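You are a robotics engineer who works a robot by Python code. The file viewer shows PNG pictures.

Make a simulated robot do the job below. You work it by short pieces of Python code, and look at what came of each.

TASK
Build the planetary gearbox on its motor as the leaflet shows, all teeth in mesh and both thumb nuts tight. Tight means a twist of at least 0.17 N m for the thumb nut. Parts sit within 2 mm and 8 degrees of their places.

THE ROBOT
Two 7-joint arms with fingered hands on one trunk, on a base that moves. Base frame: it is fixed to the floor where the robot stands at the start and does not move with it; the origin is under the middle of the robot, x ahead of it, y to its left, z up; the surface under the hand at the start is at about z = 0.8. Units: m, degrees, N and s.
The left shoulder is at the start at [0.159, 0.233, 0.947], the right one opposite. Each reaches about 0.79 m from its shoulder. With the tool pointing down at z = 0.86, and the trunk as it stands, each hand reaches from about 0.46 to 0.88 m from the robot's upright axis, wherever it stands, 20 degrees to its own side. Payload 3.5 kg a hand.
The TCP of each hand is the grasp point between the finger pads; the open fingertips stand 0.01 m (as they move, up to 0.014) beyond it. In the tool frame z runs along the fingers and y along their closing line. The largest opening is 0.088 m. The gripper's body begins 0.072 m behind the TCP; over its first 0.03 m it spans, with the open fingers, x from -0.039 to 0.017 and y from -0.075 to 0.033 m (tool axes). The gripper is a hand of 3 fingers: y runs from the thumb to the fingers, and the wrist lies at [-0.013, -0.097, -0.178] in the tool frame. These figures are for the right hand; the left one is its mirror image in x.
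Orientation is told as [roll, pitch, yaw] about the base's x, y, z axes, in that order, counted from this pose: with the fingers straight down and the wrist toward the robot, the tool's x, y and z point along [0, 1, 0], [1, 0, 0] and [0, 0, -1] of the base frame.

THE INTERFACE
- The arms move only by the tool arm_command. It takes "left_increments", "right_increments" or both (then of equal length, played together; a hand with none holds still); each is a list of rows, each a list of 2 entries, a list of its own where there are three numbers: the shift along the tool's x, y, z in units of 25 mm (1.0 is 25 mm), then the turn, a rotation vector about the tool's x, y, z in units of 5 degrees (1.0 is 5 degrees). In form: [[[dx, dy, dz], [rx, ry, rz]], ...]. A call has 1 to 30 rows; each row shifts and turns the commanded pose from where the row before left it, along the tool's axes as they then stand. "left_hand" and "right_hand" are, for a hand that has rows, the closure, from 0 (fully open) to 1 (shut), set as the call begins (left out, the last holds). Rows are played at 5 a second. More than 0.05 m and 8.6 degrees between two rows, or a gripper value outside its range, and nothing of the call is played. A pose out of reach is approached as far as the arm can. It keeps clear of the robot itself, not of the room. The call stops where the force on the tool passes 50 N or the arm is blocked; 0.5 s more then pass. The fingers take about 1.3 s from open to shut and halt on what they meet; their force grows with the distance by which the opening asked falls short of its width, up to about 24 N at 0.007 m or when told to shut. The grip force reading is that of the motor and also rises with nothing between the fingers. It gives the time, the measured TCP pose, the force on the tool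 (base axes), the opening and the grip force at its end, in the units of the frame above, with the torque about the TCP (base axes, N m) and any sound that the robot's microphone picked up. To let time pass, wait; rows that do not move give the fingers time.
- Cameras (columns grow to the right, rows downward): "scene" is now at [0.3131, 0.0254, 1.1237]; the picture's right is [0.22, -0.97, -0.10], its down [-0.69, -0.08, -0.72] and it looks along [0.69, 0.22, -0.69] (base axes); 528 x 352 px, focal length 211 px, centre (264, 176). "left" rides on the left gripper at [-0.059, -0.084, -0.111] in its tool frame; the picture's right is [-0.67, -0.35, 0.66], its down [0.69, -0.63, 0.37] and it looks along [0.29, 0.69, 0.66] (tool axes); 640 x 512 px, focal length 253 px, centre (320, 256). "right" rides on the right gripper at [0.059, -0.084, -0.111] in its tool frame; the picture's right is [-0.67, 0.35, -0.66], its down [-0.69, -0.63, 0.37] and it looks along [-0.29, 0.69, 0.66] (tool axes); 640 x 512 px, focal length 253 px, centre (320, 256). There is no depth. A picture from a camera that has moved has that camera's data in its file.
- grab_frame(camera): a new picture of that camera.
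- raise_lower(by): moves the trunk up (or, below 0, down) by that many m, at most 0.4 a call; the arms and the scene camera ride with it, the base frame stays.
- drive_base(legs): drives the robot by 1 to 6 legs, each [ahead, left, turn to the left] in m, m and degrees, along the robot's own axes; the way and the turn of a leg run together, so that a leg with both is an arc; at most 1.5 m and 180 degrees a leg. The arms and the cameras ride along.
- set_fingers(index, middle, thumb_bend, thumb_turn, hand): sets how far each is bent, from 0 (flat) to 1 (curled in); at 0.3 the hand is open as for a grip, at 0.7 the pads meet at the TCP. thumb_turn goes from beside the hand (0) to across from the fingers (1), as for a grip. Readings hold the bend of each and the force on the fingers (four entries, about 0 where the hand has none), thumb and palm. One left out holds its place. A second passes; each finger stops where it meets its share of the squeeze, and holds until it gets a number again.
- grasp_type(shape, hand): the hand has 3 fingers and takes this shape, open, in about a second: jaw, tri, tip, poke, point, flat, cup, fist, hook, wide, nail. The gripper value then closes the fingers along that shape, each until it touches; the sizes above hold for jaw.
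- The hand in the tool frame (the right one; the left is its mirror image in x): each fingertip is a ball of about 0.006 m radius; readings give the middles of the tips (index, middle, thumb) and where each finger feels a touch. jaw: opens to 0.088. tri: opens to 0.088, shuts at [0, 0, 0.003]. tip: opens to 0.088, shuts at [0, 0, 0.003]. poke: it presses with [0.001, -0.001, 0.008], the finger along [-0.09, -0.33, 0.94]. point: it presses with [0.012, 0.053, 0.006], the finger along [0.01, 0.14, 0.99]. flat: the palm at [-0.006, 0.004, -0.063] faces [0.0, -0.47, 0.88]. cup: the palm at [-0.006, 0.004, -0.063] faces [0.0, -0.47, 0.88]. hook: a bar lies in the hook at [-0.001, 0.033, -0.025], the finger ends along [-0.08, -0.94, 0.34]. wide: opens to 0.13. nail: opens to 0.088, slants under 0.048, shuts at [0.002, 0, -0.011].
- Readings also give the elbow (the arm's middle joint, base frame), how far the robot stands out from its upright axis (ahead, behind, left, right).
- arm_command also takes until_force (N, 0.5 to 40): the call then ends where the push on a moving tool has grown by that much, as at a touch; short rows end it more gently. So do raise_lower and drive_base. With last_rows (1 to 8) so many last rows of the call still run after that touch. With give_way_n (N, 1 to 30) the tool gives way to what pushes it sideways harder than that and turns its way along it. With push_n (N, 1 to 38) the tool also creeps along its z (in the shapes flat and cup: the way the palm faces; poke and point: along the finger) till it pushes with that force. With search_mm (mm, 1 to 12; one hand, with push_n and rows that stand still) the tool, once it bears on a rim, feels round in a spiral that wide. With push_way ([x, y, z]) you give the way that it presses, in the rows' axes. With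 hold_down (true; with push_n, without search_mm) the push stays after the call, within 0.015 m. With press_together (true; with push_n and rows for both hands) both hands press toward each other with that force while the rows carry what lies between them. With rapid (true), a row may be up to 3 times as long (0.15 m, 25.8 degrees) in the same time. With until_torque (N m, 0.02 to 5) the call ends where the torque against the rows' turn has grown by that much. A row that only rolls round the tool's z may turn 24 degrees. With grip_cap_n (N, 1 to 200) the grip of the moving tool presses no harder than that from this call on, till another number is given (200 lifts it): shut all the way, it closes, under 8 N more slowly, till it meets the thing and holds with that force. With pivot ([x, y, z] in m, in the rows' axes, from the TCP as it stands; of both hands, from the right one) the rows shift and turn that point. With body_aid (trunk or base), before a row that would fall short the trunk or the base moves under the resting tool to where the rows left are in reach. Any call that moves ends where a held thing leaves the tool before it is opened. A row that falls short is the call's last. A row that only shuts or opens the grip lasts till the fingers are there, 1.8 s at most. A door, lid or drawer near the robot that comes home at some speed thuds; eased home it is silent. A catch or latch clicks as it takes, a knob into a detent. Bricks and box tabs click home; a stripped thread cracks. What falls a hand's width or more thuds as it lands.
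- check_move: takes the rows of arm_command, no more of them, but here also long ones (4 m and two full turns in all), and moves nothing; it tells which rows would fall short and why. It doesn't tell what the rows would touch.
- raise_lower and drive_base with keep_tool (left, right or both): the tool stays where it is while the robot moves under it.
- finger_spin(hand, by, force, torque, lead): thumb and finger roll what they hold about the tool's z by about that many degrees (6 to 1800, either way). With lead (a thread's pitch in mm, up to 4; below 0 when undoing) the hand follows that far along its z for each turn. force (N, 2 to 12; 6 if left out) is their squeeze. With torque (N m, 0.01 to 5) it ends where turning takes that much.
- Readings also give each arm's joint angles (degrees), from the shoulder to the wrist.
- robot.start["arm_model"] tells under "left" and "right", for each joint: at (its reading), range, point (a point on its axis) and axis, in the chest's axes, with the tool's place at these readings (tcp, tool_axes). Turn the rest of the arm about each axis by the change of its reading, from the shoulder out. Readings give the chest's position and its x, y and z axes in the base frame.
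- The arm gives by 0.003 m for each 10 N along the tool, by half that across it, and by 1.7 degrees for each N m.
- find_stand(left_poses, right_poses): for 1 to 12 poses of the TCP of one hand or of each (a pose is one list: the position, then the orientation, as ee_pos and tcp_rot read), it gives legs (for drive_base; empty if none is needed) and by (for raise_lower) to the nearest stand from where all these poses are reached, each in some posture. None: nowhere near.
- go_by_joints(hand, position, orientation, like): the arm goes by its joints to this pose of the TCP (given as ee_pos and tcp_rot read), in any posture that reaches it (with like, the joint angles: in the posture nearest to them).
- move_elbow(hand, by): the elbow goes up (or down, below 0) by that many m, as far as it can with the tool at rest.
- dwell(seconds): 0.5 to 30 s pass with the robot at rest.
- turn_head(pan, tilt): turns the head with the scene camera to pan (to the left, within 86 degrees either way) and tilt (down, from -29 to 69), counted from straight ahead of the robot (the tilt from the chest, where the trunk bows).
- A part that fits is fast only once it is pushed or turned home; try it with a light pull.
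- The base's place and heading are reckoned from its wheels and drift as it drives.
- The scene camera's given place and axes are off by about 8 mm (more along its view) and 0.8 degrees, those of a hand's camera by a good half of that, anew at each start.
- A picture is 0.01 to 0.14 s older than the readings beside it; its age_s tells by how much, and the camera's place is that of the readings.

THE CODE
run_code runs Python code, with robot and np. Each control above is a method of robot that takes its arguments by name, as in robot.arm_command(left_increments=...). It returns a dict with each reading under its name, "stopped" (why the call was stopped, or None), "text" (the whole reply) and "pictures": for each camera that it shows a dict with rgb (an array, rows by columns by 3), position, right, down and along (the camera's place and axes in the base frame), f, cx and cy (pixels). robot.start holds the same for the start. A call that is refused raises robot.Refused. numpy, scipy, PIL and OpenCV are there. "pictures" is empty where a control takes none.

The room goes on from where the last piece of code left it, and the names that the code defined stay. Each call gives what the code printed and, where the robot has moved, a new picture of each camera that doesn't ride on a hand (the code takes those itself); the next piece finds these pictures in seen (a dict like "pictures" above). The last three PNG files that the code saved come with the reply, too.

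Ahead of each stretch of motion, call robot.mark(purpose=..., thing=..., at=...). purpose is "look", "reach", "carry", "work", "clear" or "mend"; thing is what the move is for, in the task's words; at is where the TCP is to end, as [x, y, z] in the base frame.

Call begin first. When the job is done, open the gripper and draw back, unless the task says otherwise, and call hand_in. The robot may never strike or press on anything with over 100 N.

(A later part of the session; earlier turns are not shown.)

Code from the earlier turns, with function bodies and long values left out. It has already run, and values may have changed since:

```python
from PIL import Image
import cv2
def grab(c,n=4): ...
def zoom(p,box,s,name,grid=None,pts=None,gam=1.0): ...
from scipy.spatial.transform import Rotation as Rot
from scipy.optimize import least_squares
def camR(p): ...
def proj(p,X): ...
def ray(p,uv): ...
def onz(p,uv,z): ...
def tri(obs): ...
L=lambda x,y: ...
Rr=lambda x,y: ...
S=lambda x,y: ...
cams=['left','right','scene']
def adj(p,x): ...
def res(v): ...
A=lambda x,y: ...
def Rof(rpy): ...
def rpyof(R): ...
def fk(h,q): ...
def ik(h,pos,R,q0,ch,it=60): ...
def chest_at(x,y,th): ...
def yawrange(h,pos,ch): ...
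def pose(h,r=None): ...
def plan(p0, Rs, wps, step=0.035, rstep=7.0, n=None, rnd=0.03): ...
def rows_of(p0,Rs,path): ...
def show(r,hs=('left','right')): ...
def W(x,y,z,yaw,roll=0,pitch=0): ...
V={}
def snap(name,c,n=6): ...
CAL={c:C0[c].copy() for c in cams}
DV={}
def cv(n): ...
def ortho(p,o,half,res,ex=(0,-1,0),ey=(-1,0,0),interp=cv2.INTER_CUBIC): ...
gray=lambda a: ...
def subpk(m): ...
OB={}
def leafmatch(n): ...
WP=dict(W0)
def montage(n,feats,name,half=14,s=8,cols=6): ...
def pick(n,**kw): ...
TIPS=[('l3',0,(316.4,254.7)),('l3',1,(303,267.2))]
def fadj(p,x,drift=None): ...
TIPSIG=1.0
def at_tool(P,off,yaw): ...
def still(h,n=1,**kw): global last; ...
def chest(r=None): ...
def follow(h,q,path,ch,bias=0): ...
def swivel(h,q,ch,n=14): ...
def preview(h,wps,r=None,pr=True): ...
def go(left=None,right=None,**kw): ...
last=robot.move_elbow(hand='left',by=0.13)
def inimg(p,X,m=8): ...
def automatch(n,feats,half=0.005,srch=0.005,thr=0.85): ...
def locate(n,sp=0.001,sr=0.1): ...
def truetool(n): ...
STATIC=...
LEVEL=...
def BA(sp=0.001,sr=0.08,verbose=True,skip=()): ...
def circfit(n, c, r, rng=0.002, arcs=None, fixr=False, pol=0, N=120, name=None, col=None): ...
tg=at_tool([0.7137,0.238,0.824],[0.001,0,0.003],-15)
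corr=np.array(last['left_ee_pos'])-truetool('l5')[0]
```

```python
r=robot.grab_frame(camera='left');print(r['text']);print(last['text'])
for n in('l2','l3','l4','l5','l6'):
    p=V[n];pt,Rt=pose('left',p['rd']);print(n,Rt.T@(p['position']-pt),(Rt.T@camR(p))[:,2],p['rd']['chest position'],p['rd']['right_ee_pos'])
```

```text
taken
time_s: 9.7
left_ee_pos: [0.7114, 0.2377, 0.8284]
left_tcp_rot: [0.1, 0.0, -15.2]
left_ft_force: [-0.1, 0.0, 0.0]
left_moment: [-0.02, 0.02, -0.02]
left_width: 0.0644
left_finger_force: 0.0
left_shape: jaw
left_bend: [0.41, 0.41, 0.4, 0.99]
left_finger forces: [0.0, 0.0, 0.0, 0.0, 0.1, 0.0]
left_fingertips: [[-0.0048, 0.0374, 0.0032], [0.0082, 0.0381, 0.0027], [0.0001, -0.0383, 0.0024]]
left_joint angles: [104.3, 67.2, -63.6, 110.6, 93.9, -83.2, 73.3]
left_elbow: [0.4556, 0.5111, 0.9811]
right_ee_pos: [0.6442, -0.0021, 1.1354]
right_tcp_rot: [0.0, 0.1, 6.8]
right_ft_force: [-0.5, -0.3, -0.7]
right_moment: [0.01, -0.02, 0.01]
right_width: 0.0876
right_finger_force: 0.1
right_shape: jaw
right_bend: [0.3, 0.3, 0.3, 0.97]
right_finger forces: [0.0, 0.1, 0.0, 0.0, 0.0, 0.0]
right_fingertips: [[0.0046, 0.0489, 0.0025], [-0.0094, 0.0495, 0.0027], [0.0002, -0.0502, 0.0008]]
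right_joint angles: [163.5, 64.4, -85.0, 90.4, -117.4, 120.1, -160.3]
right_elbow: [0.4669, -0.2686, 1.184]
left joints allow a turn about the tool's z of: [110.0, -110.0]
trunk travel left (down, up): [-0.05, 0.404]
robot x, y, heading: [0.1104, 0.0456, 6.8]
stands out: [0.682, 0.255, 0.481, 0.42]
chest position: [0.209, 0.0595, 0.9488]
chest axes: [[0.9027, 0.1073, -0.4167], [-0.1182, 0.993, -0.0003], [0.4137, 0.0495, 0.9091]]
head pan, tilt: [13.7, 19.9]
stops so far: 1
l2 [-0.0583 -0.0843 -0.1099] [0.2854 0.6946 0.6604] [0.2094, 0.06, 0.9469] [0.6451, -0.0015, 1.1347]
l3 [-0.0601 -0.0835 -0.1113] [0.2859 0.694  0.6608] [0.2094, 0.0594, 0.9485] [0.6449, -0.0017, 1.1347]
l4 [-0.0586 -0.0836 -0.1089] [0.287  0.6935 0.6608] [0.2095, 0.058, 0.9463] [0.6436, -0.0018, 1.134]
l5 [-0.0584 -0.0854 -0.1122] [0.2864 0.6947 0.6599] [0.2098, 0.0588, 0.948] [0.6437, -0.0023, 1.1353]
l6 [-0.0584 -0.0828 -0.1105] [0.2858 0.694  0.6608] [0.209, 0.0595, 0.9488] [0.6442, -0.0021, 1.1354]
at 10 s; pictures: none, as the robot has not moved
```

```python
MT={'left':np.array([-0.059,-0.084,-0.111]),'right':np.array([0.059,-0.084,-0.111])}
MR={h:Rot.from_matrix([pose(h,p['rd'])[1].T@camR(p) for p in V.values() if p['cam']==h]).mean().as_matrix() for h in MT}
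def fuse(p):
    h=p['cam']
    if h in MT and 'pos0' not in p:
        pt,Rt=pose(h,p['rd']);p['pos0']=p['position'];p['position']=(p['position']+pt+Rt@MT[h])/2
for p in V.values(): fuse(p)
def toolcam(h,p=None):
    q=dict(p or V[h[0]+'1']);q['position']=MT[h];q['right'],q['down'],q['along']=MR[h].T;return adj(q,CAL[h])
def truetool(n):
    h=V[n]['cam'];b=cv(n);a=toolcam(h);R=camR(b)@camR(a).T
    return b['position']-R@a['position'],R
def snap(name,c,n=6):
    p=grab(c,n);p['cam']=c;p['rd']=last;fuse(p);V[name]=p;Image.fromarray(p['rgb']).save(name+'.png');return p
import inspect
def BA(sp=0.0006,sr=0.06,verbose=True,skip=()):
    vs=[v for v in V if any(v in o for o in OB.values()) and v not in skip];fs=[f for f in OB if len([v for v in OB[f] if v in vs])>=2]
    X0=np.array([tri([(cv(v),uv) for v,uv in OB[f].items()]) for f in fs])
    idx={v:[j for j,f in enumerate(fs) if v in OB[f]] for v in vs}
    uvs={v:np.array([OB[fs[j]][v] for j in idx[v]]) for v in vs}
    sg={v:np.array([0.2 if fs[j].startswith('lf') else (0.6 if v[1:]=='0' else 0.35) for j in idx[v]])[:,None] for v in vs}
    nv=len(vs);o=21+6*nv;lv=np.array([(fs.index(a),fs.index(b)) for a,b in LEVEL if a in fs and b in fs]);CR={v:camR(V[v]) for v in vs}
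    def res(z):
        X=z[o:].reshape(-1,3);r=[]
        for i,c in enumerate(cams):
            k=1 if c=='scene' else .55;r.append(z[6*i:6*i+6]/np.r_[[0.005*k]*3,[np.radians(.5*k)]*3])
        r.append(z[18:21]/[0.005,0.005,0.01]);r.append((X[lv[:,0],2]-X[lv[:,1],2])/0.0002)
        for i,v in enumerate(vs):
            p=V[v];d=z[21+6*i:27+6*i];k=cams.index(p['cam'])
            r.append(d/np.r_[[sp]*3,[np.radians(sr)]*3]);x=z[6*k:6*k+6]+d
            pos=p['position']+CR[v]@x[:3];R=CR[v]@cv2.Rodrigues(x[3:])[0]
            if v[1:]=='0': D=cv2.Rodrigues(np.array([0,0,z[20]]))[0];pos=D@pos+[z[18],z[19],0];R=D@R
            Y=(X[idx[v]]-pos)@R;e=(p['f']*Y[:,:2]/Y[:,2:]+[p['cx'],p['cy']]-uvs[v])/sg[v]
            r.append((e/(1+(e/2.5)**2)**.25).ravel())
        for v,t,uv in TIPS:
            p=V[v];h=p['cam'];k=cams.index(h);x=z[6*k:6*k+6];pos=MT[h]+MR[h]@x[:3];R=MR[h]@cv2.Rodrigues(x[3:])[0]
            Y=(np.array(p['rd'][h+'_fingertips'][t])-pos)@R;r.append((p['f']*Y[:2]/Y[2]+[p['cx'],p['cy']]-uv)/TIPSIG)
        return np.concatenate(r)
    z=np.r_[np.concatenate([CAL[c] for c in cams]),np.zeros(3),np.concatenate([DV.get(v,np.zeros(6)) for v in vs]),X0.ravel()]
    for it in range(6):
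        r0=res(z);J=np.empty((len(r0),len(z)))
        for k in range(len(z)):
            y=z.copy();y[k]+=1e-6;J[:,k]=(res(y)-r0)/1e-6
        H=J.T@J;dz=-np.linalg.solve(H,J.T@r0);z=z+dz
        if abs(dz).max()<2e-5:break
    sd=np.sqrt(np.diag(np.linalg.inv(H)));r0=res(z)
    for i,c in enumerate(cams): CAL[c]=z[6*i:6*i+6].copy();print(c,(CAL[c]*1000).round(1),'+-',(sd[6*i:6*i+6]*1000).round(1))
    print('it',it,'rms',np.sqrt(np.mean(r0**2)))
    for i,v in enumerate(vs):
        DV[v]=z[21+6*i:27+6*i].copy()
        if verbose: print(v,(camR(V[v])@DV[v][:3]*1000).round(1),np.degrees(camR(V[v])@DV[v][3:]).round(2))
    for j,f in enumerate(fs):
        WP[f]=z[o+3*j:o+3*j+3].copy()
        if verbose and not f.startswith('lf'): print(f,WP[f],len(OB[f]))
    print('tips',r0[-2*len(TIPS):]*TIPSIG)
TIPSIG=0.6
BA()
for n in('l2','l3','l4','l5','l6'): print(n,truetool(n)[0],rpyof(truetool(n)[1]).round(2),V[n]['rd']['left_ee_pos'])
pt,Rt=truetool('l6');print('carrier in tool',Rt.T@(WP['carrier']-pt))
```

```text
left [-1.1  2.1  1.8  6.7 -6.2  0.6] +- [0.4 0.4 1.8 1.9 1.5 1.9]
right [ 1.5 -1.9 -5.8 -1.7 -1.5 -0.8] +- [1.1 1.1 1.4 1.8 1.9 2.2]
scene [ 3.9  4.   9.7  8.8 -2.6  1.5] +- [1.1 1.1 1.7 2.1 2.1 2. ]
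it 5 rms 0.33326856015863937
l1 [-0.1  0.1 -0.1] [0.01 0.01 0.02]
r1 [-0.1  0.1 -0.1] [-0.01  0.01  0.  ]
s1 [-0.1 -0.1 -0.3] [0.   0.02 0.  ]
l2 [ 0.5 -0.8  0. ] [ 0.06  0.02 -0.02]
l3 [-0.4  0.6  0.2] [-0.01  0.01 -0.02]
l0 [-0.2 -0.1 -0. ] [ 0.01 -0.   -0.  ]
r0 [-0.   0.   0.4] [ 0.01 -0.   -0.  ]
s0 [0.2 0.  0.2] [-0.   -0.02 -0.  ]
l4 [-0.1 -0.3 -0.4] [-0.04 -0.02 -0.01]
l5 [-0.   0.2  0.2] [-0.   -0.03 -0.01]
l6 [0.3 0.2 0. ] [-0.03 -0.01  0.03]
shaft_top [0.6477 0.1102 0.8839] 5
shaft_base [0.648  0.1106 0.8703] 3
studL_top [0.6415 0.1502 0.9078] 6
studL_base [0.642  0.1511 0.8706] 3
studR_top [0.654  0.0693 0.9077] 5
studR_base [0.6558 0.0687 0.8691] 3
green_top [ 0.7723 -0.0792  0.8528] 4
green_base [ 0.7745 -0.0803  0.8137] 3
cover [ 0.6782 -0.0598  0.8233] 4
coverR [ 0.6919 -0.0987  0.8144] 4
coverL [ 0.6652 -0.0208  0.8144] 4
planetR [ 0.591  -0.0222  0.8218] 4
sun [0.8164 0.0365 0.8217] 9
nutR [0.8198 0.1608 0.8288] 9
nutL [0.8088 0.222  0.8287] 5
carrier [0.7145 0.2368 0.8253] 8
planetL [0.6747 0.2934 0.8218] 9
ringF [0.6453 0.2415 0.8336] 9
ringN [0.5635 0.2382 0.8336] 3
puck [0.7477 0.0143 0.8217] 5
gh1 [ 0.7854 -0.0665  0.8148] 5
gh2 [ 0.7784 -0.097   0.8148] 4
gh3 [ 0.7554 -0.0755  0.8148] 5
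cp1 [0.7232 0.2536 0.8408] 6
cp2 [0.7254 0.2218 0.8408] 6
cp3 [0.6974 0.236  0.8408] 6
planetM [0.709  0.1034 0.8217] 6
tips [-0.1671 -0.1218  0.0808  0.1678]
l2 [0.6344 0.2877 0.9605] [ 0.18 -0.   -9.57] [0.634, 0.2881, 0.9611]
l3 [0.7115 0.2406 0.8742] [  0.02   0.24 -15.44] [0.7118, 0.2406, 0.8738]
l4 [0.7128 0.2374 0.8507] [  0.15   0.04 -15.18] [0.7127, 0.2374, 0.8522]
l5 [0.7128 0.2385 0.8513] [  0.14  -0.06 -15.19] [0.7133, 0.2378, 0.8504]
l6 [0.7122 0.238  0.8281] [  0.12   0.03 -15.2 ] [0.7114, 0.2377, 0.8284]
carrier in tool [-0.0006  0.0025  0.0028]
at 10 s; pictures: none, as the robot has not moved
```

```python
CUR={'left':truetool('l6'),'right':pose('right')}
def show(r,hs=('left','right')):
    print('t',r['time_s'],'stopped:',r['stopped'])
    for h in hs: print(h,r[h+'_ee_pos'],r[h+'_tcp_rot'],'F',r[h+'_ft_force'],'M',r[h+'_moment'],'w',r[h+'_width'],'grip',r[h+'_finger_force'],r[h+'_finger forces'],'tips',r[h+'_fingertips'],'elbow z',r[h+'_elbow'][2])
    known=set(robot.start.keys())|{'stops so far'}
    for k in r:
        if k not in known and 'joints allow' not in k: print('  ',k,':',r[k])
def go(left=None,right=None,lh=None,rh=None,step=0.035,rstep=7.0,n=None,rnd=0.03,hold=0,check=False,**kw):
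    global last
    tg={h:w for h,w in(('left',left),('right',right)) if w is not None}
    if n is None: n=max(len(plan(*CUR[h],w,step,rstep,None,rnd)) for h,w in tg.items())
    a={}
    for h,w in tg.items():
        z,mg=preview(h,w,pr=check)
        assert z>0.905 or check,('elbow low',h,z)
        if mg<5: print('joint margin',h,mg)
        a[h+'_increments']=rows_of(*CUR[h],plan(*CUR[h],w,step,rstep,n,rnd))+[[[0,0,0],[0,0,0]]]*hold
    if check: print(robot.check_move(**a)['text']);return
    if lh is not None:a['left_hand']=lh
    if rh is not None:a['right_hand']=rh
    last=robot.arm_command(**a,**kw);show(last,tuple(tg))
    for h,w in tg.items():
        CUR[h]=w[-1]
        if last['stopped'] or 'push_n' in kw or np.linalg.norm(pose(h)[0]-w[-1][0])>0.004: CUR[h]=pose(h);print(' CUR from reading',h)
    return last
def rel(h,d=(0,0,0),yaw=0,tool=False):
    p,R=CUR[h];return (p+(R@np.array(d) if tool else np.array(d)),Rot.from_euler('z',yaw,degrees=True).as_matrix()@R)
def look(n,h,feats=None,upd=True):
    snap(n,h);k=leafmatch(n);g=automatch(n,STATIC if feats is None else feats);locate(n,sp=0.0006,sr=0.06)
    if h!='scene':
        t=truetool(n);print(n,k,g,'\n true',t[0],rpyof(t[1]).round(2),'minus CUR mm',((t[0]-CUR[h][0])*1000).round(2),(rpyof(t[1])-rpyof(CUR[h][1])).round(2))
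        if upd: CUR[h]=t
go(left=[rel('left',(-0.0016,0.0025,0.0015),tool=True)],n=1,hold=5,lh=1.0,grip_cap_n=7)
STATIC.remove('carrier')
look('l7','left');zoom(V['l7'],(270,220,420,400),6,'a.png',10)
```

```text
t 11.4 stopped: None
left [0.7142, 0.2352, 0.8272] [0.1, 0.0, -15.2] F [0.2, 0.6, 1.3] M [-0.02, -0.01, 0.0] w 0.0361 grip 7.2 [0.1, 0.0, 0.0, 0.0, 0.0, 0.1] tips [[-0.0053, 0.019, 0.0034], [0.0091, 0.0219, 0.0035], [-0.0005, -0.026, 0.002]] elbow z 0.977
   left_mean force : [-0.17, 0.07, 0.15]
   right_mean force : [-0.1, 0.04, -0.1]
l7 n 37 dpos(base,mm) [ 0.02  0.47 -0.56] drot deg [-0.05  0.02  0.04] sd [0.12 0.16 0.12] rms 0.23
l7 32 ['planetL', 'planetM', 'sun', 'nutR', 'ringF'] 
 true [0.7146 0.2359 0.8264] [  0.08   0.06 -15.22] minus CUR mm [ 0.36  0.03 -0.2 ] [-0.04  0.02 -0.01]
at 11 s; pictures: scene, l7.png, a.png
```

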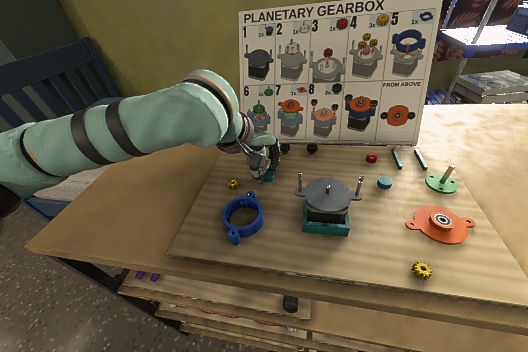

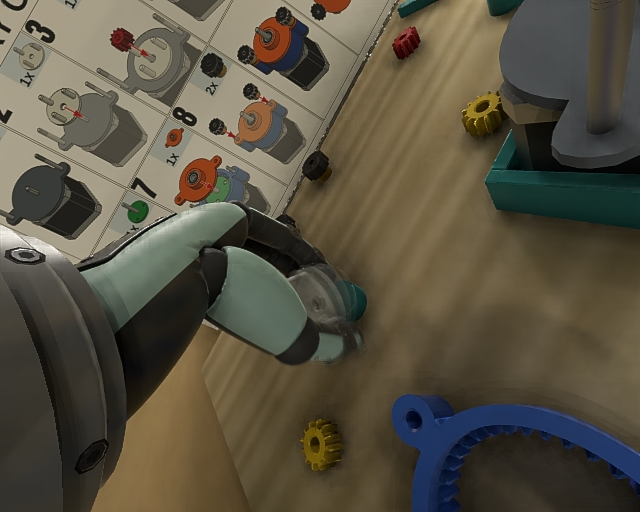

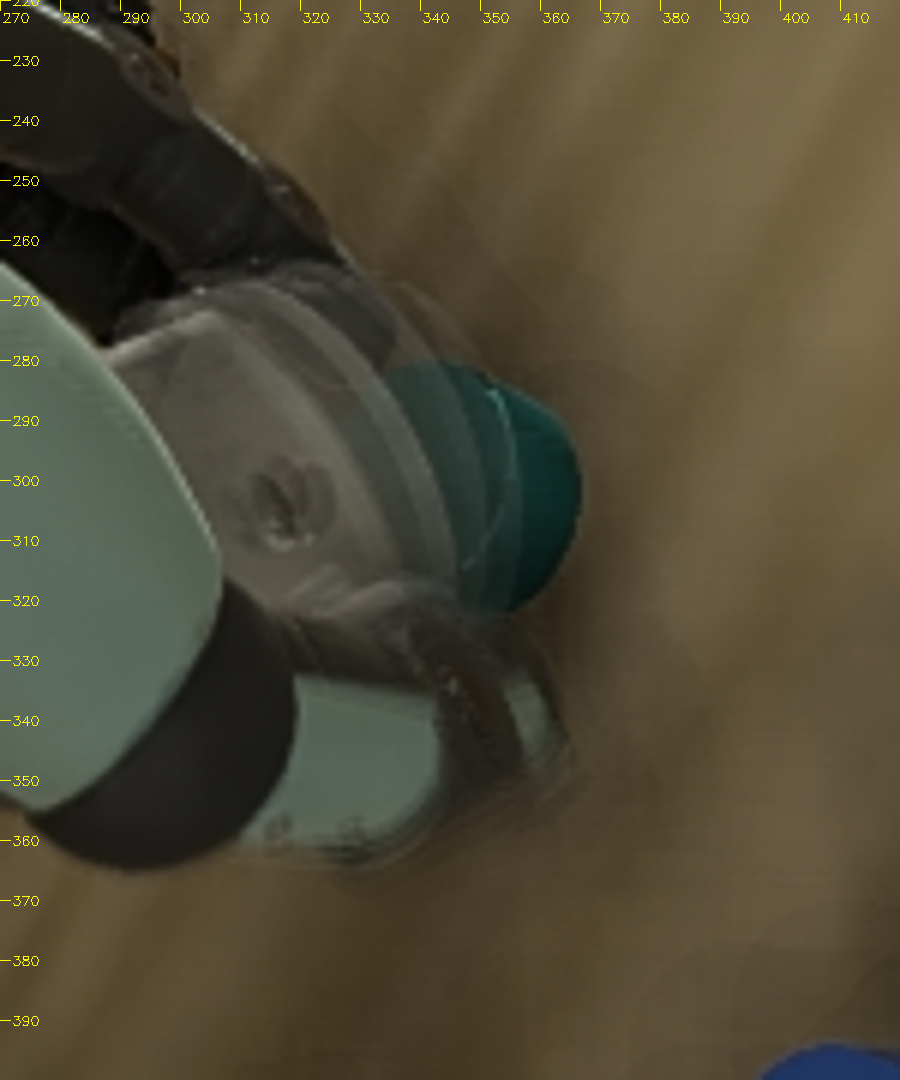

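```python
snap('l8','left',3);snap('s8','scene',6);snap('r8','right',6)
zoom(V['l8'],(240,220,400,400),6,'a.png',10,gam=.7)
zoom(V['s8'],(220,120,310,210),10,'b.png',10,gam=.7)
zoom(V['r8'],(30,130,150,250),8,'c.png',10,gam=.7)
```

```text
at 12 s; pictures: a.png, b.png, c.png
```

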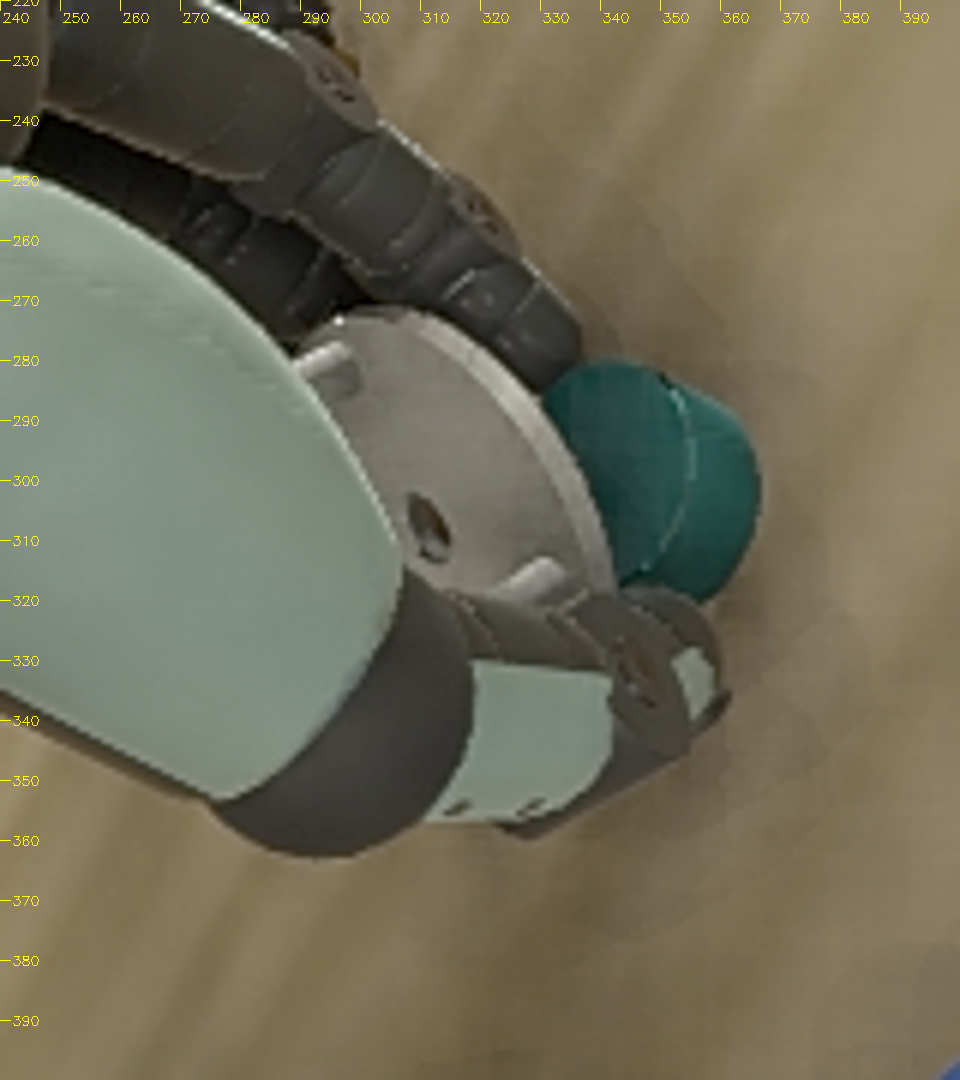

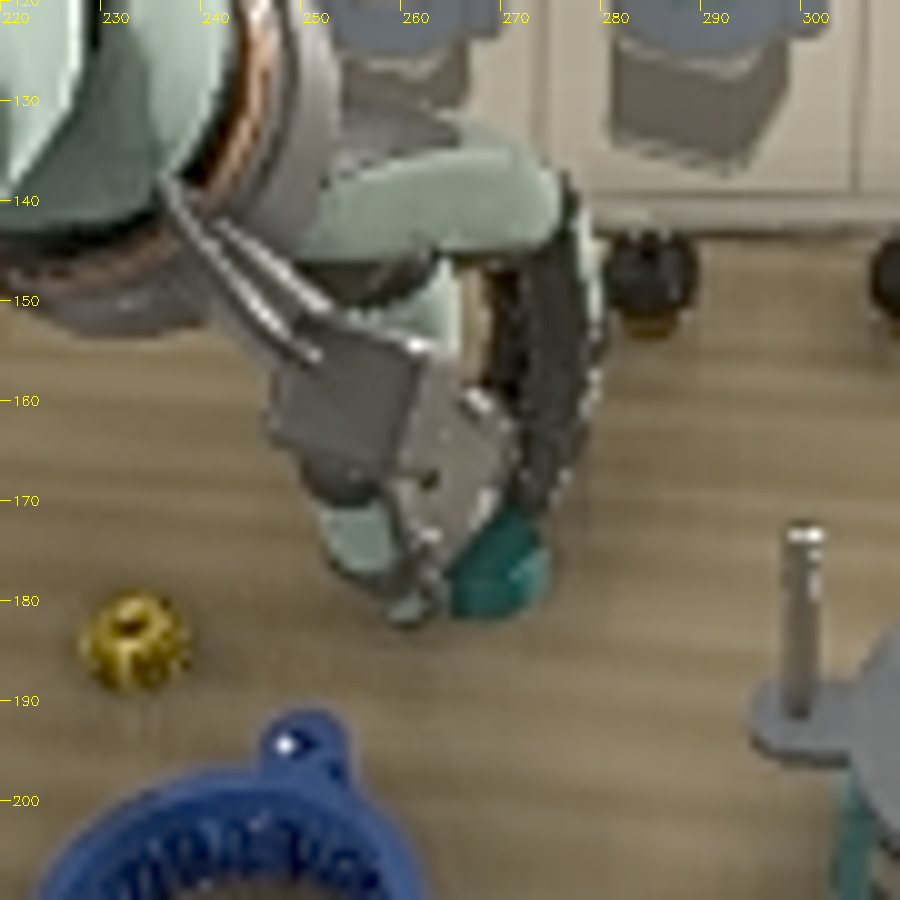

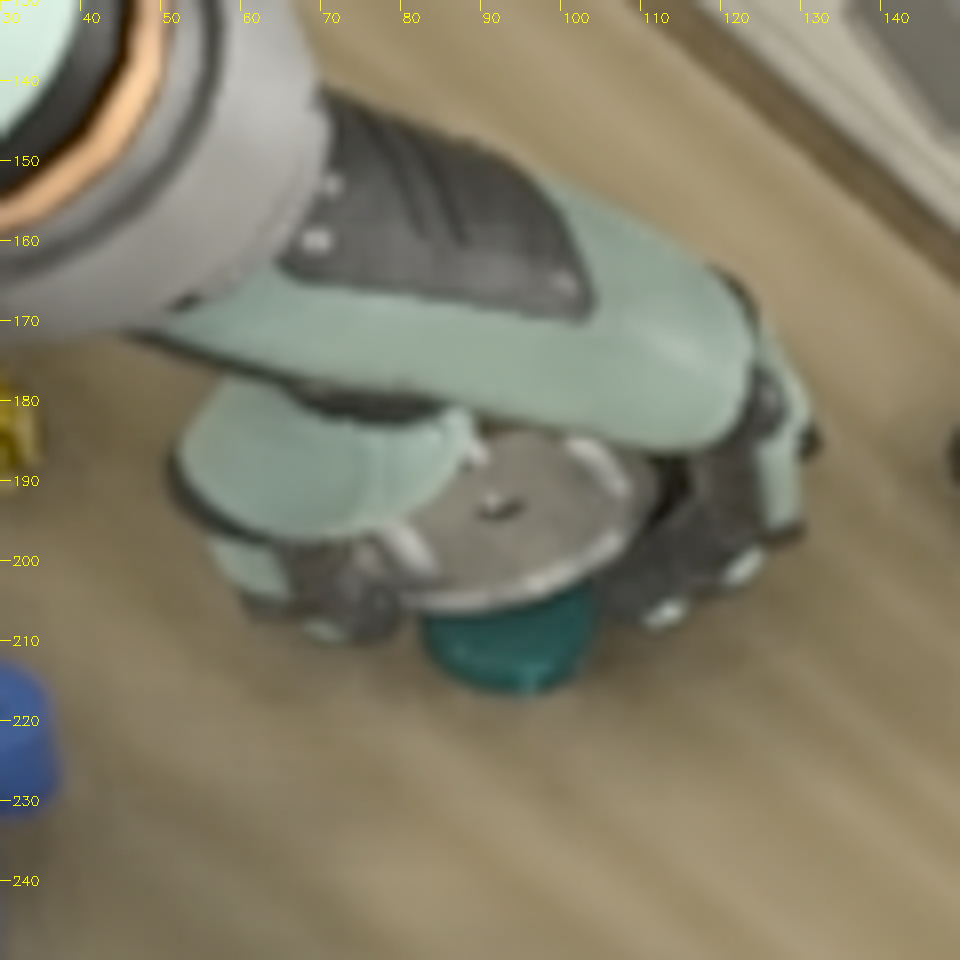

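```python
last=robot.dwell(seconds=0.5);print(last['text'])
snap('l9','left',3);DV['l9']=DV['l7']+np.r_[camR(V['l7']).T@(V['l7']['position']-V['l9']['position']),0,0,0]
pt,Rt=truetool('l7');tips=pt+np.array(last['left_fingertips'])@Rt.T;print(tips)
def ring3(c,r,n=36,R=np.eye(3)):
    a=np.linspace(0,2*np.pi,n,endpoint=False);return np.array(c)+r*np.stack([np.cos(a),np.sin(a),0*a],1)@R.T
def ballpts(p,X,r=0.006):
    d=X-p['position'];d/=np.linalg.norm(d);u=np.cross(d,[0,0,1]);u/=np.linalg.norm(u);return proj(p,ring3(X,r,20,np.array([u,np.cross(d,u),d]).T))
p=cv('l9')
zoom(V['l9'],(260,230,390,370),7,'a.png',10,gam=.7,pts=np.vstack([ballpts(p,t) for t in tips]+[proj(p,ring3([0.7145,0.237,0.8217],0.011))]))
pt,Rt=truetool('l6');t6=pt+np.array(V['l6']['rd']['left_fingertips'])@Rt.T
zoom(V['l6'],(270,230,400,400),6,'b.png',10,gam=.7,pts=np.vstack([ballpts(cv('l6'),t) for t in t6]))
```

```text
time_s: 12.1
left_ee_pos: [0.7147, 0.236, 0.8283]
left_tcp_rot: [0.1, 0.0, -15.2]
left_ft_force: [1.5, -1.7, 2.5]
left_mean force: [1.21, -0.39, 0.57]
left_moment: [-0.01, 0.02, 0.01]
left_width: 0.0217
left_finger_force: 6.9
left_shape: jaw
left_bend: [0.62, 0.65, 0.58, 1.0]
left_finger forces: [3.9, 0.1, 0.1, 0.0, 2.4, 0.0]
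left_fingertips: [[-0.005, 0.0151, 0.0029], [0.0092, 0.0135, 0.0025], [-0.001, -0.0169, 0.0027]]
left_touch: [[-0.0037, 0.0112, 0.0046], -, [-0.0009, -0.0119, 0.0042]]
left_joint angles: [104.3, 66.6, -63.7, 110.0, 93.6, -83.2, 73.4]
left_elbow: [0.4554, 0.5054, 0.9771]
right_ee_pos: [0.6451, -0.0016, 1.1349]
right_tcp_rot: [0.0, 0.1, 6.8]
right_ft_force: [-0.4, -0.7, 0.8]
right_mean force: [-0.22, -0.3, -0.05]
right_moment: [0.02, -0.02, -0.01]
right_width: 0.0876
right_finger_force: 0.2
right_shape: jaw
right_bend: [0.3, 0.3, 0.3, 0.97]
right_finger forces: [0.0, 0.0, 0.1, 0.0, 0.0, 0.1]
right_fingertips: [[0.0046, 0.0489, 0.0025], [-0.0094, 0.0495, 0.0027], [0.0002, -0.0502, 0.0008]]
right_joint angles: [163.5, 64.4, -84.9, 90.4, -117.4, 120.1, -160.3]
right_elbow: [0.4669, -0.2686, 1.184]
trunk travel left (down, up): [-0.05, 0.404]
robot x, y, heading: [0.1105, 0.0456, 6.8]
stands out: [0.671, 0.255, 0.478, 0.42]
chest position: [0.2091, 0.0593, 0.9488]
chest axes: [[0.9027, 0.1073, -0.4166], [-0.1181, 0.993, -0.0001], [0.4137, 0.0493, 0.9091]]
head pan, tilt: [13.7, 19.9]
stops so far: 1
[[0.7279 0.2271 0.8235]
 [0.73   0.2412 0.8239]
 [0.698  0.2394 0.8237]]
at 12 s; pictures: scene, l9.png, a.png, b.png
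```

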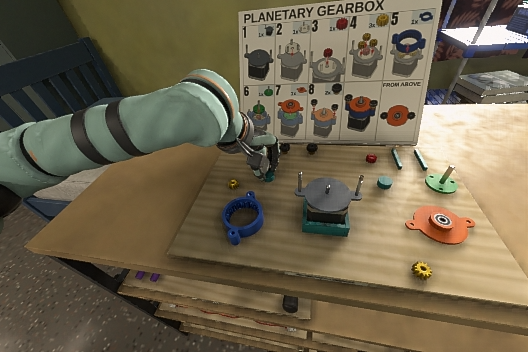

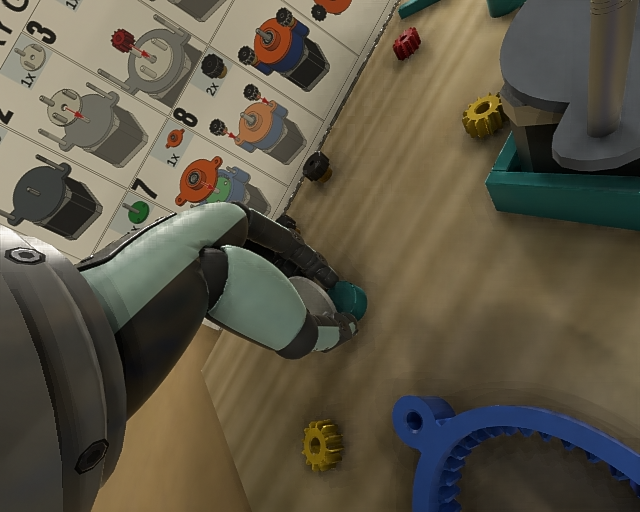

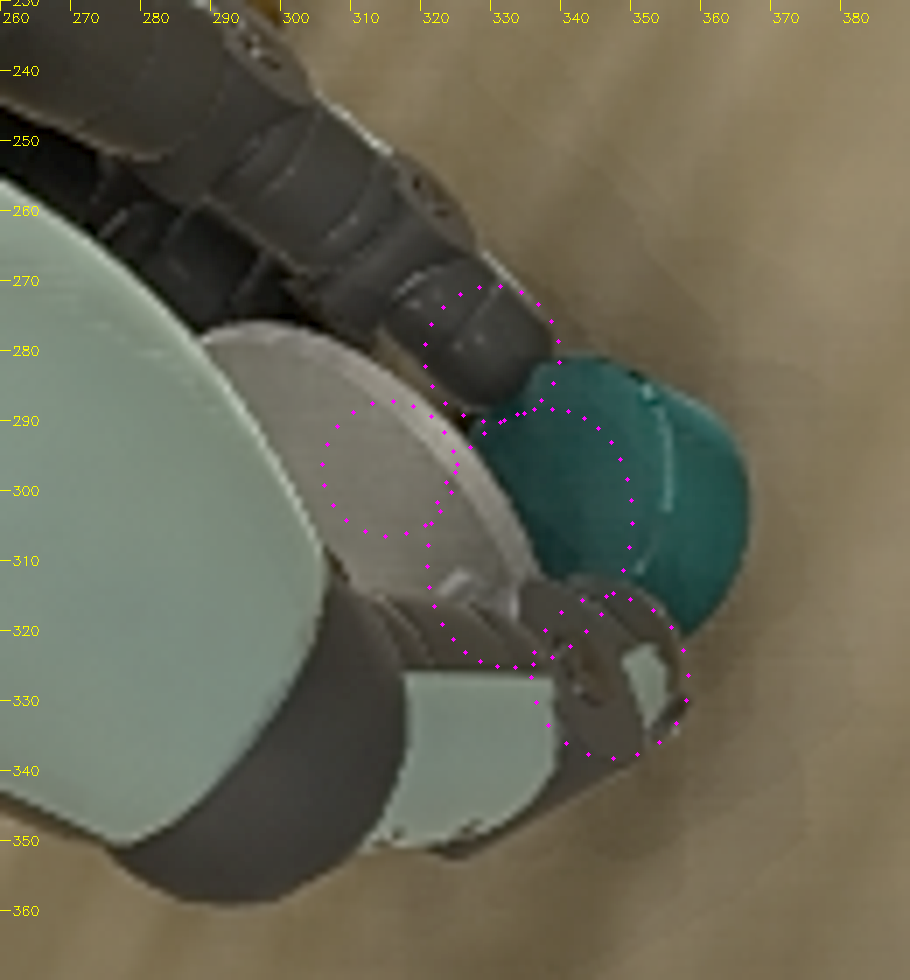

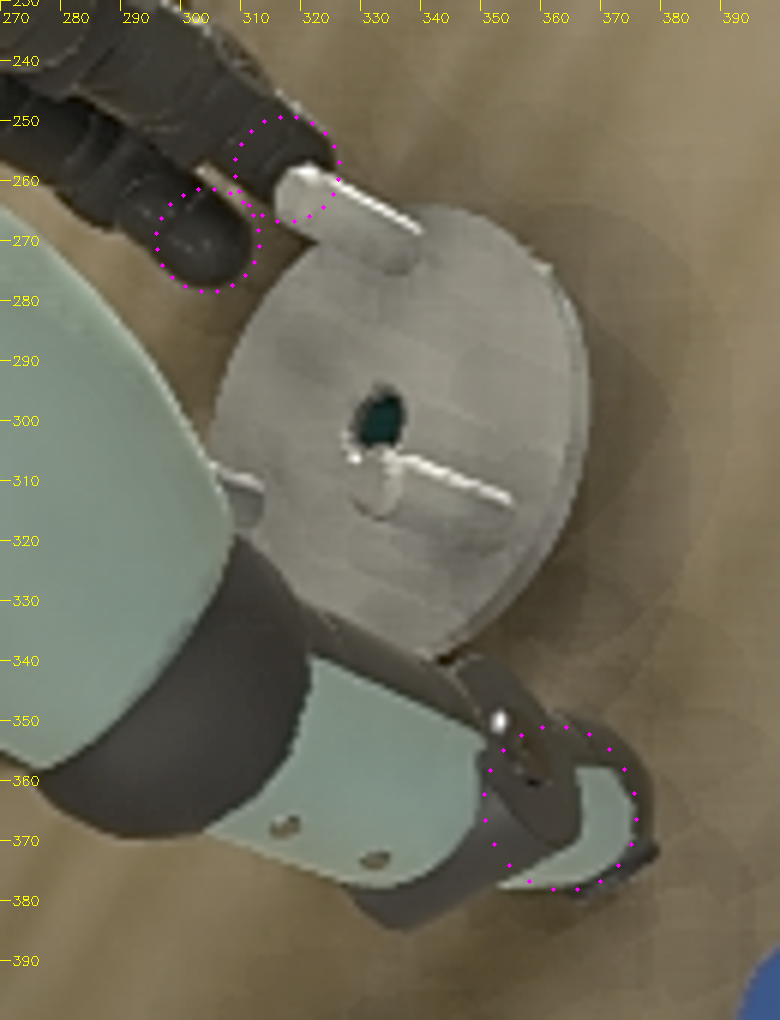

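```python
snap('l10','left',3);DV['l10']=DV['l9'];snap('s10','scene',6);snap('r10','right',6)
for n in('s10','r10'): leafmatch(n);locate(n)
zoom(V['l10'],(240,220,400,400),6,'a.png',10,gam=.7)
zoom(V['s10'],(220,120,310,210),10,'b.png',10,gam=.7)
zoom(V['r10'],(30,130,150,250),8,'c.png',10,gam=.7)
print(onz(cv('l9'),(356,299),0.8217),onz(cv('l9'),(350,283),0.8217),onz(cv('l9'),(341,280.5),0.8217),onz(cv('l9'),(331,285),0.8217),onz(cv('l9'),(351,312),0.8217))
print(circfit('l9',[0.713,0.233,0.8217],0.011,arcs=[(-100,-10)]),circfit('l2',WP['puck'],0.011))
```

```text
s10 n 66 dpos(base,mm) [-0.6  -0.36 -0.22] drot deg [-0.   -0.01  0.01] sd [0.62 0.64 0.49] rms 0.24
r10 n 68 dpos(base,mm) [-0.03 -0.64  0.1 ] drot deg [ 0.03 -0.03 -0.08] sd [0.62 0.57 0.38] rms 0.21
[0.7051 0.2253 0.8217] [0.7152 0.2206 0.8217] [0.7221 0.223  0.8217] [0.7269 0.2293 0.8217] [0.7028 0.2326 0.8217]
(array([0.7145, 0.2313, 0.8217]), np.float64(0.010902771337778831), np.float64(0.16806529652301816)) (array([0.7485, 0.014 , 0.8217]), np.float64(0.01170260056390895), np.float64(0.22778872390841892))
at 12 s; pictures: a.png, b.png, c.png
```

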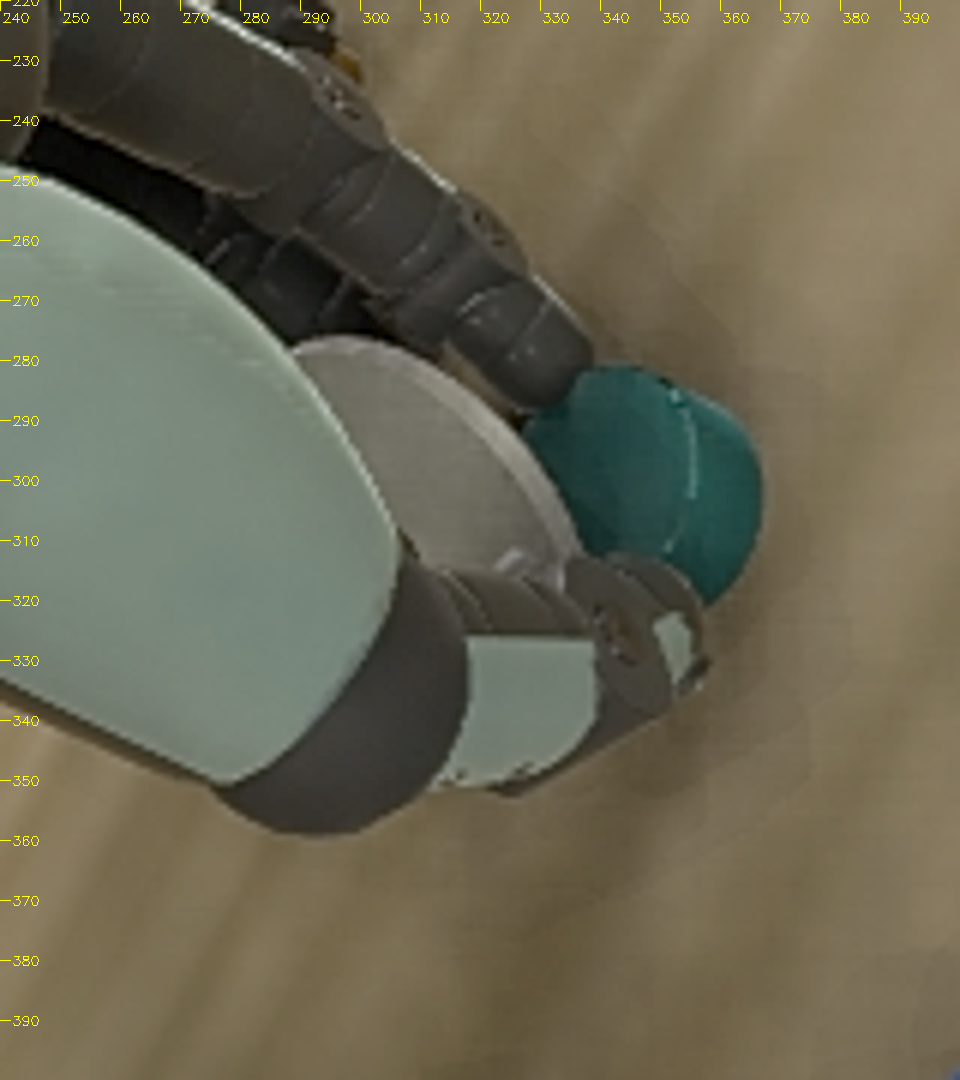

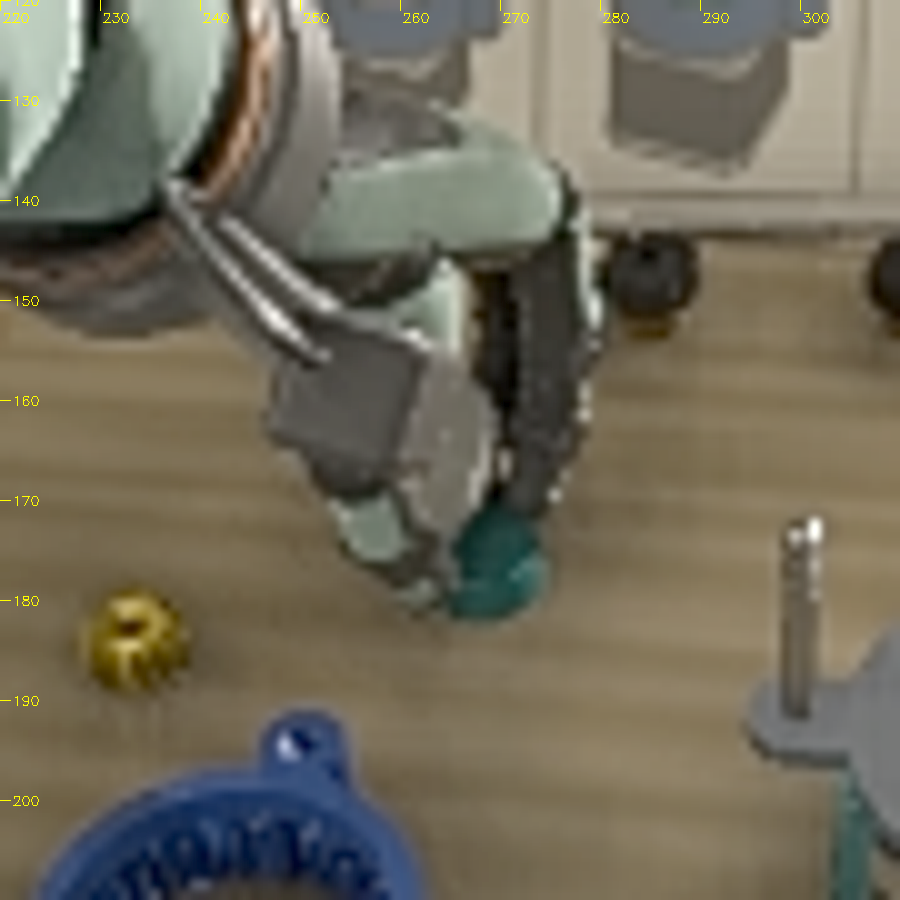

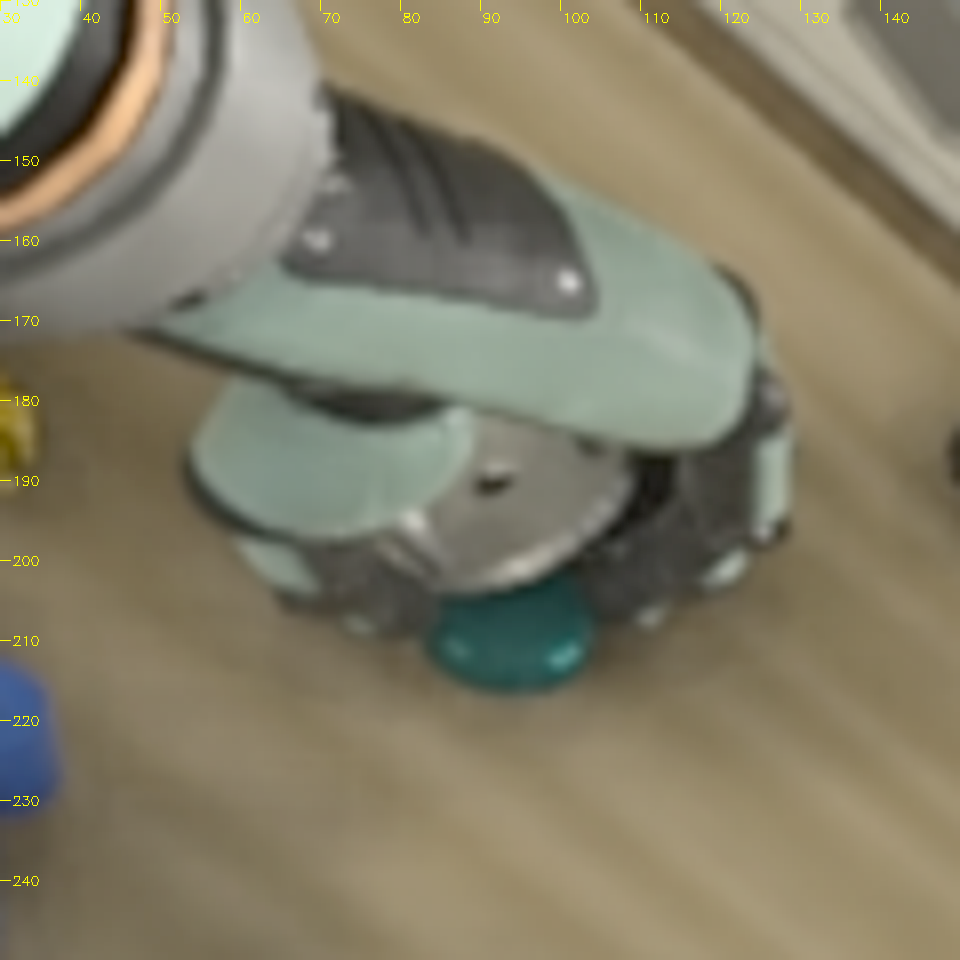

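```python
def fitdisc(obs,r,c0,n0,holes=()):
    # obs: list of (view, pixel list, offset along normal)
    def fr(v):
        n=np.array([v[3],v[4],1.]);n/=np.linalg.norm(n);return v[:3],n
    def res(v):
        c,n=fr(v);u=np.cross(n,[0,1,0]);u/=np.linalg.norm(u);R=np.array([u,np.cross(n,u),n]).T;out=[]
        for vw,px,off in obs:
            E=proj(cv(vw),ring3(c+off*n,r,720,R));out+=[np.linalg.norm(E-q,axis=1).min() for q in np.array(px)]
        for vw,q in holes: out+=list(2*(proj(cv(vw),c)-q))
        return out
    s=least_squares(res,np.r_[c0,n0],x_scale=[.001,.001,.001,.05,.05],diff_step=1e-3);return fr(s.x),s.fun.round(1)
Z=lambda o,s,l:[(o[0]+x/s,o[1]+y/s) for x,y in l]
(c,n),f=fitdisc([('l10',Z((240,220),6,[(345,336),(400,346),(460,380),(520,440),(560,500),(582,555)]),-0.0035),('l10',Z((240,220),6,[(400,358),(460,400),(510,460),(545,530)]),0),
 ('r10',Z((30,130),8,[(440,590),(490,590),(550,568),(600,530),(635,480)]),-0.0035),('s10',Z((220,120),10,[(490,400),(497,450),(480,510)]),-0.003)],0.023,[0.712,0.24,0.845],[-1,0.2],holes=[('r10',(91.4,190.3))])
print(c,n,np.degrees(np.arccos(n[2])),f);pt,Rt=CUR['left'];print(Rt.T@(c-pt),Rt.T@n)
d=np.array([0,0,-1])+n*n[2];d/=np.linalg.norm(d);print('lowest',c-0.0035*n+0.023*d)
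```

```text
[0.7263 0.252  0.8268] [-0.318   0.5362  0.7819] 38.56341161165186 [ 0.3  0.5  0.8  0.7  0.4  0.3  1.1  1.   0.6  0.1  0.1  0.4  0.1  0.7  0.9  0.2  0.1  0.6 -0.2 -0.3]
[ 0.0186  0.007  -0.0004] [ 0.4349 -0.4484 -0.7809]
lowest [0.7182 0.2656 0.8097]
at 12 s; pictures: none, as the robot has not moved
```

```python
print('l8 hole',tri([(cv('l7'),(311.5,307.5)),(cv('r10'),(92.5,193)),(cv('s10'),(262.8,168))]))
def fitdisc(obs,r,c0,n0,holes=()):
    def fr(v):
        n=Rot.from_rotvec([v[3],v[4],0]).as_matrix();return v[:3],n
    def res(v):
        c,R=fr(v);n=R[:,2];out=[]
        for vw,px,off in obs:
            E=proj(cv(vw),ring3(c+off*n,r,90,R)).astype(np.float32);out+=[cv2.pointPolygonTest(E,(float(q[0]),float(q[1])),True) for q in np.array(px)]
        for vw,q in holes: out+=list(2*(proj(cv(vw),c)-q))
        return np.array(out)
    jac=lambda v:np.array([(res(v+e)-res(v-e))/(2*e.sum()) for e in np.diag([1e-4]*3+[3e-3]*2)]).T
    s=least_squares(res,np.r_[c0,n0],jac=jac,x_scale=[.001,.001,.001,.05,.05]);c,R=fr(s.x);return c,R[:,2],s.cost
obs=[('l10',Z((240,220),6,[(345,336),(400,346),(460,380),(520,440),(560,500),(582,555)]),-0.0035),('l10',Z((240,220),6,[(400,358),(460,400),(510,460),(545,530)]),0),
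 ('r10',Z((30,130),8,[(440,590),(490,590),(550,568),(600,530),(635,480)]),-0.0035),('s10',Z((220,120),10,[(490,400),(497,450),(480,510)]),-0.003)]
for c0 in([0.712,0.24,0.845],[0.705,0.235,0.85],[0.715,0.245,0.84]):
  for n0 in([-0.2,-0.9],[-0.5,-0.7],[0,-0.7]):
    c,n,co=fitdisc(obs,0.023,c0,n0,holes=[('r10',(91.4,190.3))]);print(c,n,round(co,2))
```

```text
l8 hole [0.7239 0.2465 0.8281]
[0.7262 0.252  0.8273] [-0.3315  0.5285  0.7815] 2.97
[0.7262 0.252  0.8273] [-0.3315  0.5286  0.7815] 2.97
[0.7262 0.252  0.8273] [-0.3315  0.5286  0.7815] 2.97
[0.7262 0.252  0.8273] [-0.3313  0.5286  0.7815] 2.97
[0.7262 0.252  0.8273] [-0.3315  0.5285  0.7815] 2.97
[0.7262 0.252  0.8273] [-0.3315  0.5285  0.7815] 2.97
[0.7262 0.252  0.8273] [-0.3315  0.5286  0.7815] 2.97
[0.7262 0.252  0.8273] [-0.3315  0.5285  0.7815] 2.97
[0.7262 0.252  0.8273] [-0.3317  0.5285  0.7815] 2.97
at 12 s; pictures: none, as the robot has not moved
```

```python
u=np.cross(n,[0,1,0]);u/=np.linalg.norm(u);Rd=np.array([u,np.cross(n,u),n]).T
pk=ring3([0.7145,0.2313,0.8217],0.011)
for v,box,s,nm in(('l10',(240,220,400,400),6,'a.png'),('s10',(220,120,310,210),10,'b.png'),('r10',(30,130,150,250),8,'c.png')):
    p=cv(v);d=np.array([0.7145,0.24,0.84])-p['position'];print(v,d/np.linalg.norm(d),np.linalg.norm(d))
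    zoom(V[v],box,s,nm,10,gam=.7,pts=np.vstack([proj(p,pk),proj(p,ring3(c,0.023,60,Rd)),proj(p,tips)]))
```

```text
l10 [ 0.6798  0.261  -0.6854] 0.14035705559899034
s10 [ 0.6899  0.3151 -0.6517] 0.42331860294673335
r10 [ 0.3362  0.3977 -0.8537] 0.48284031850980164
at 12 s; pictures: a.png, b.png, c.png
```

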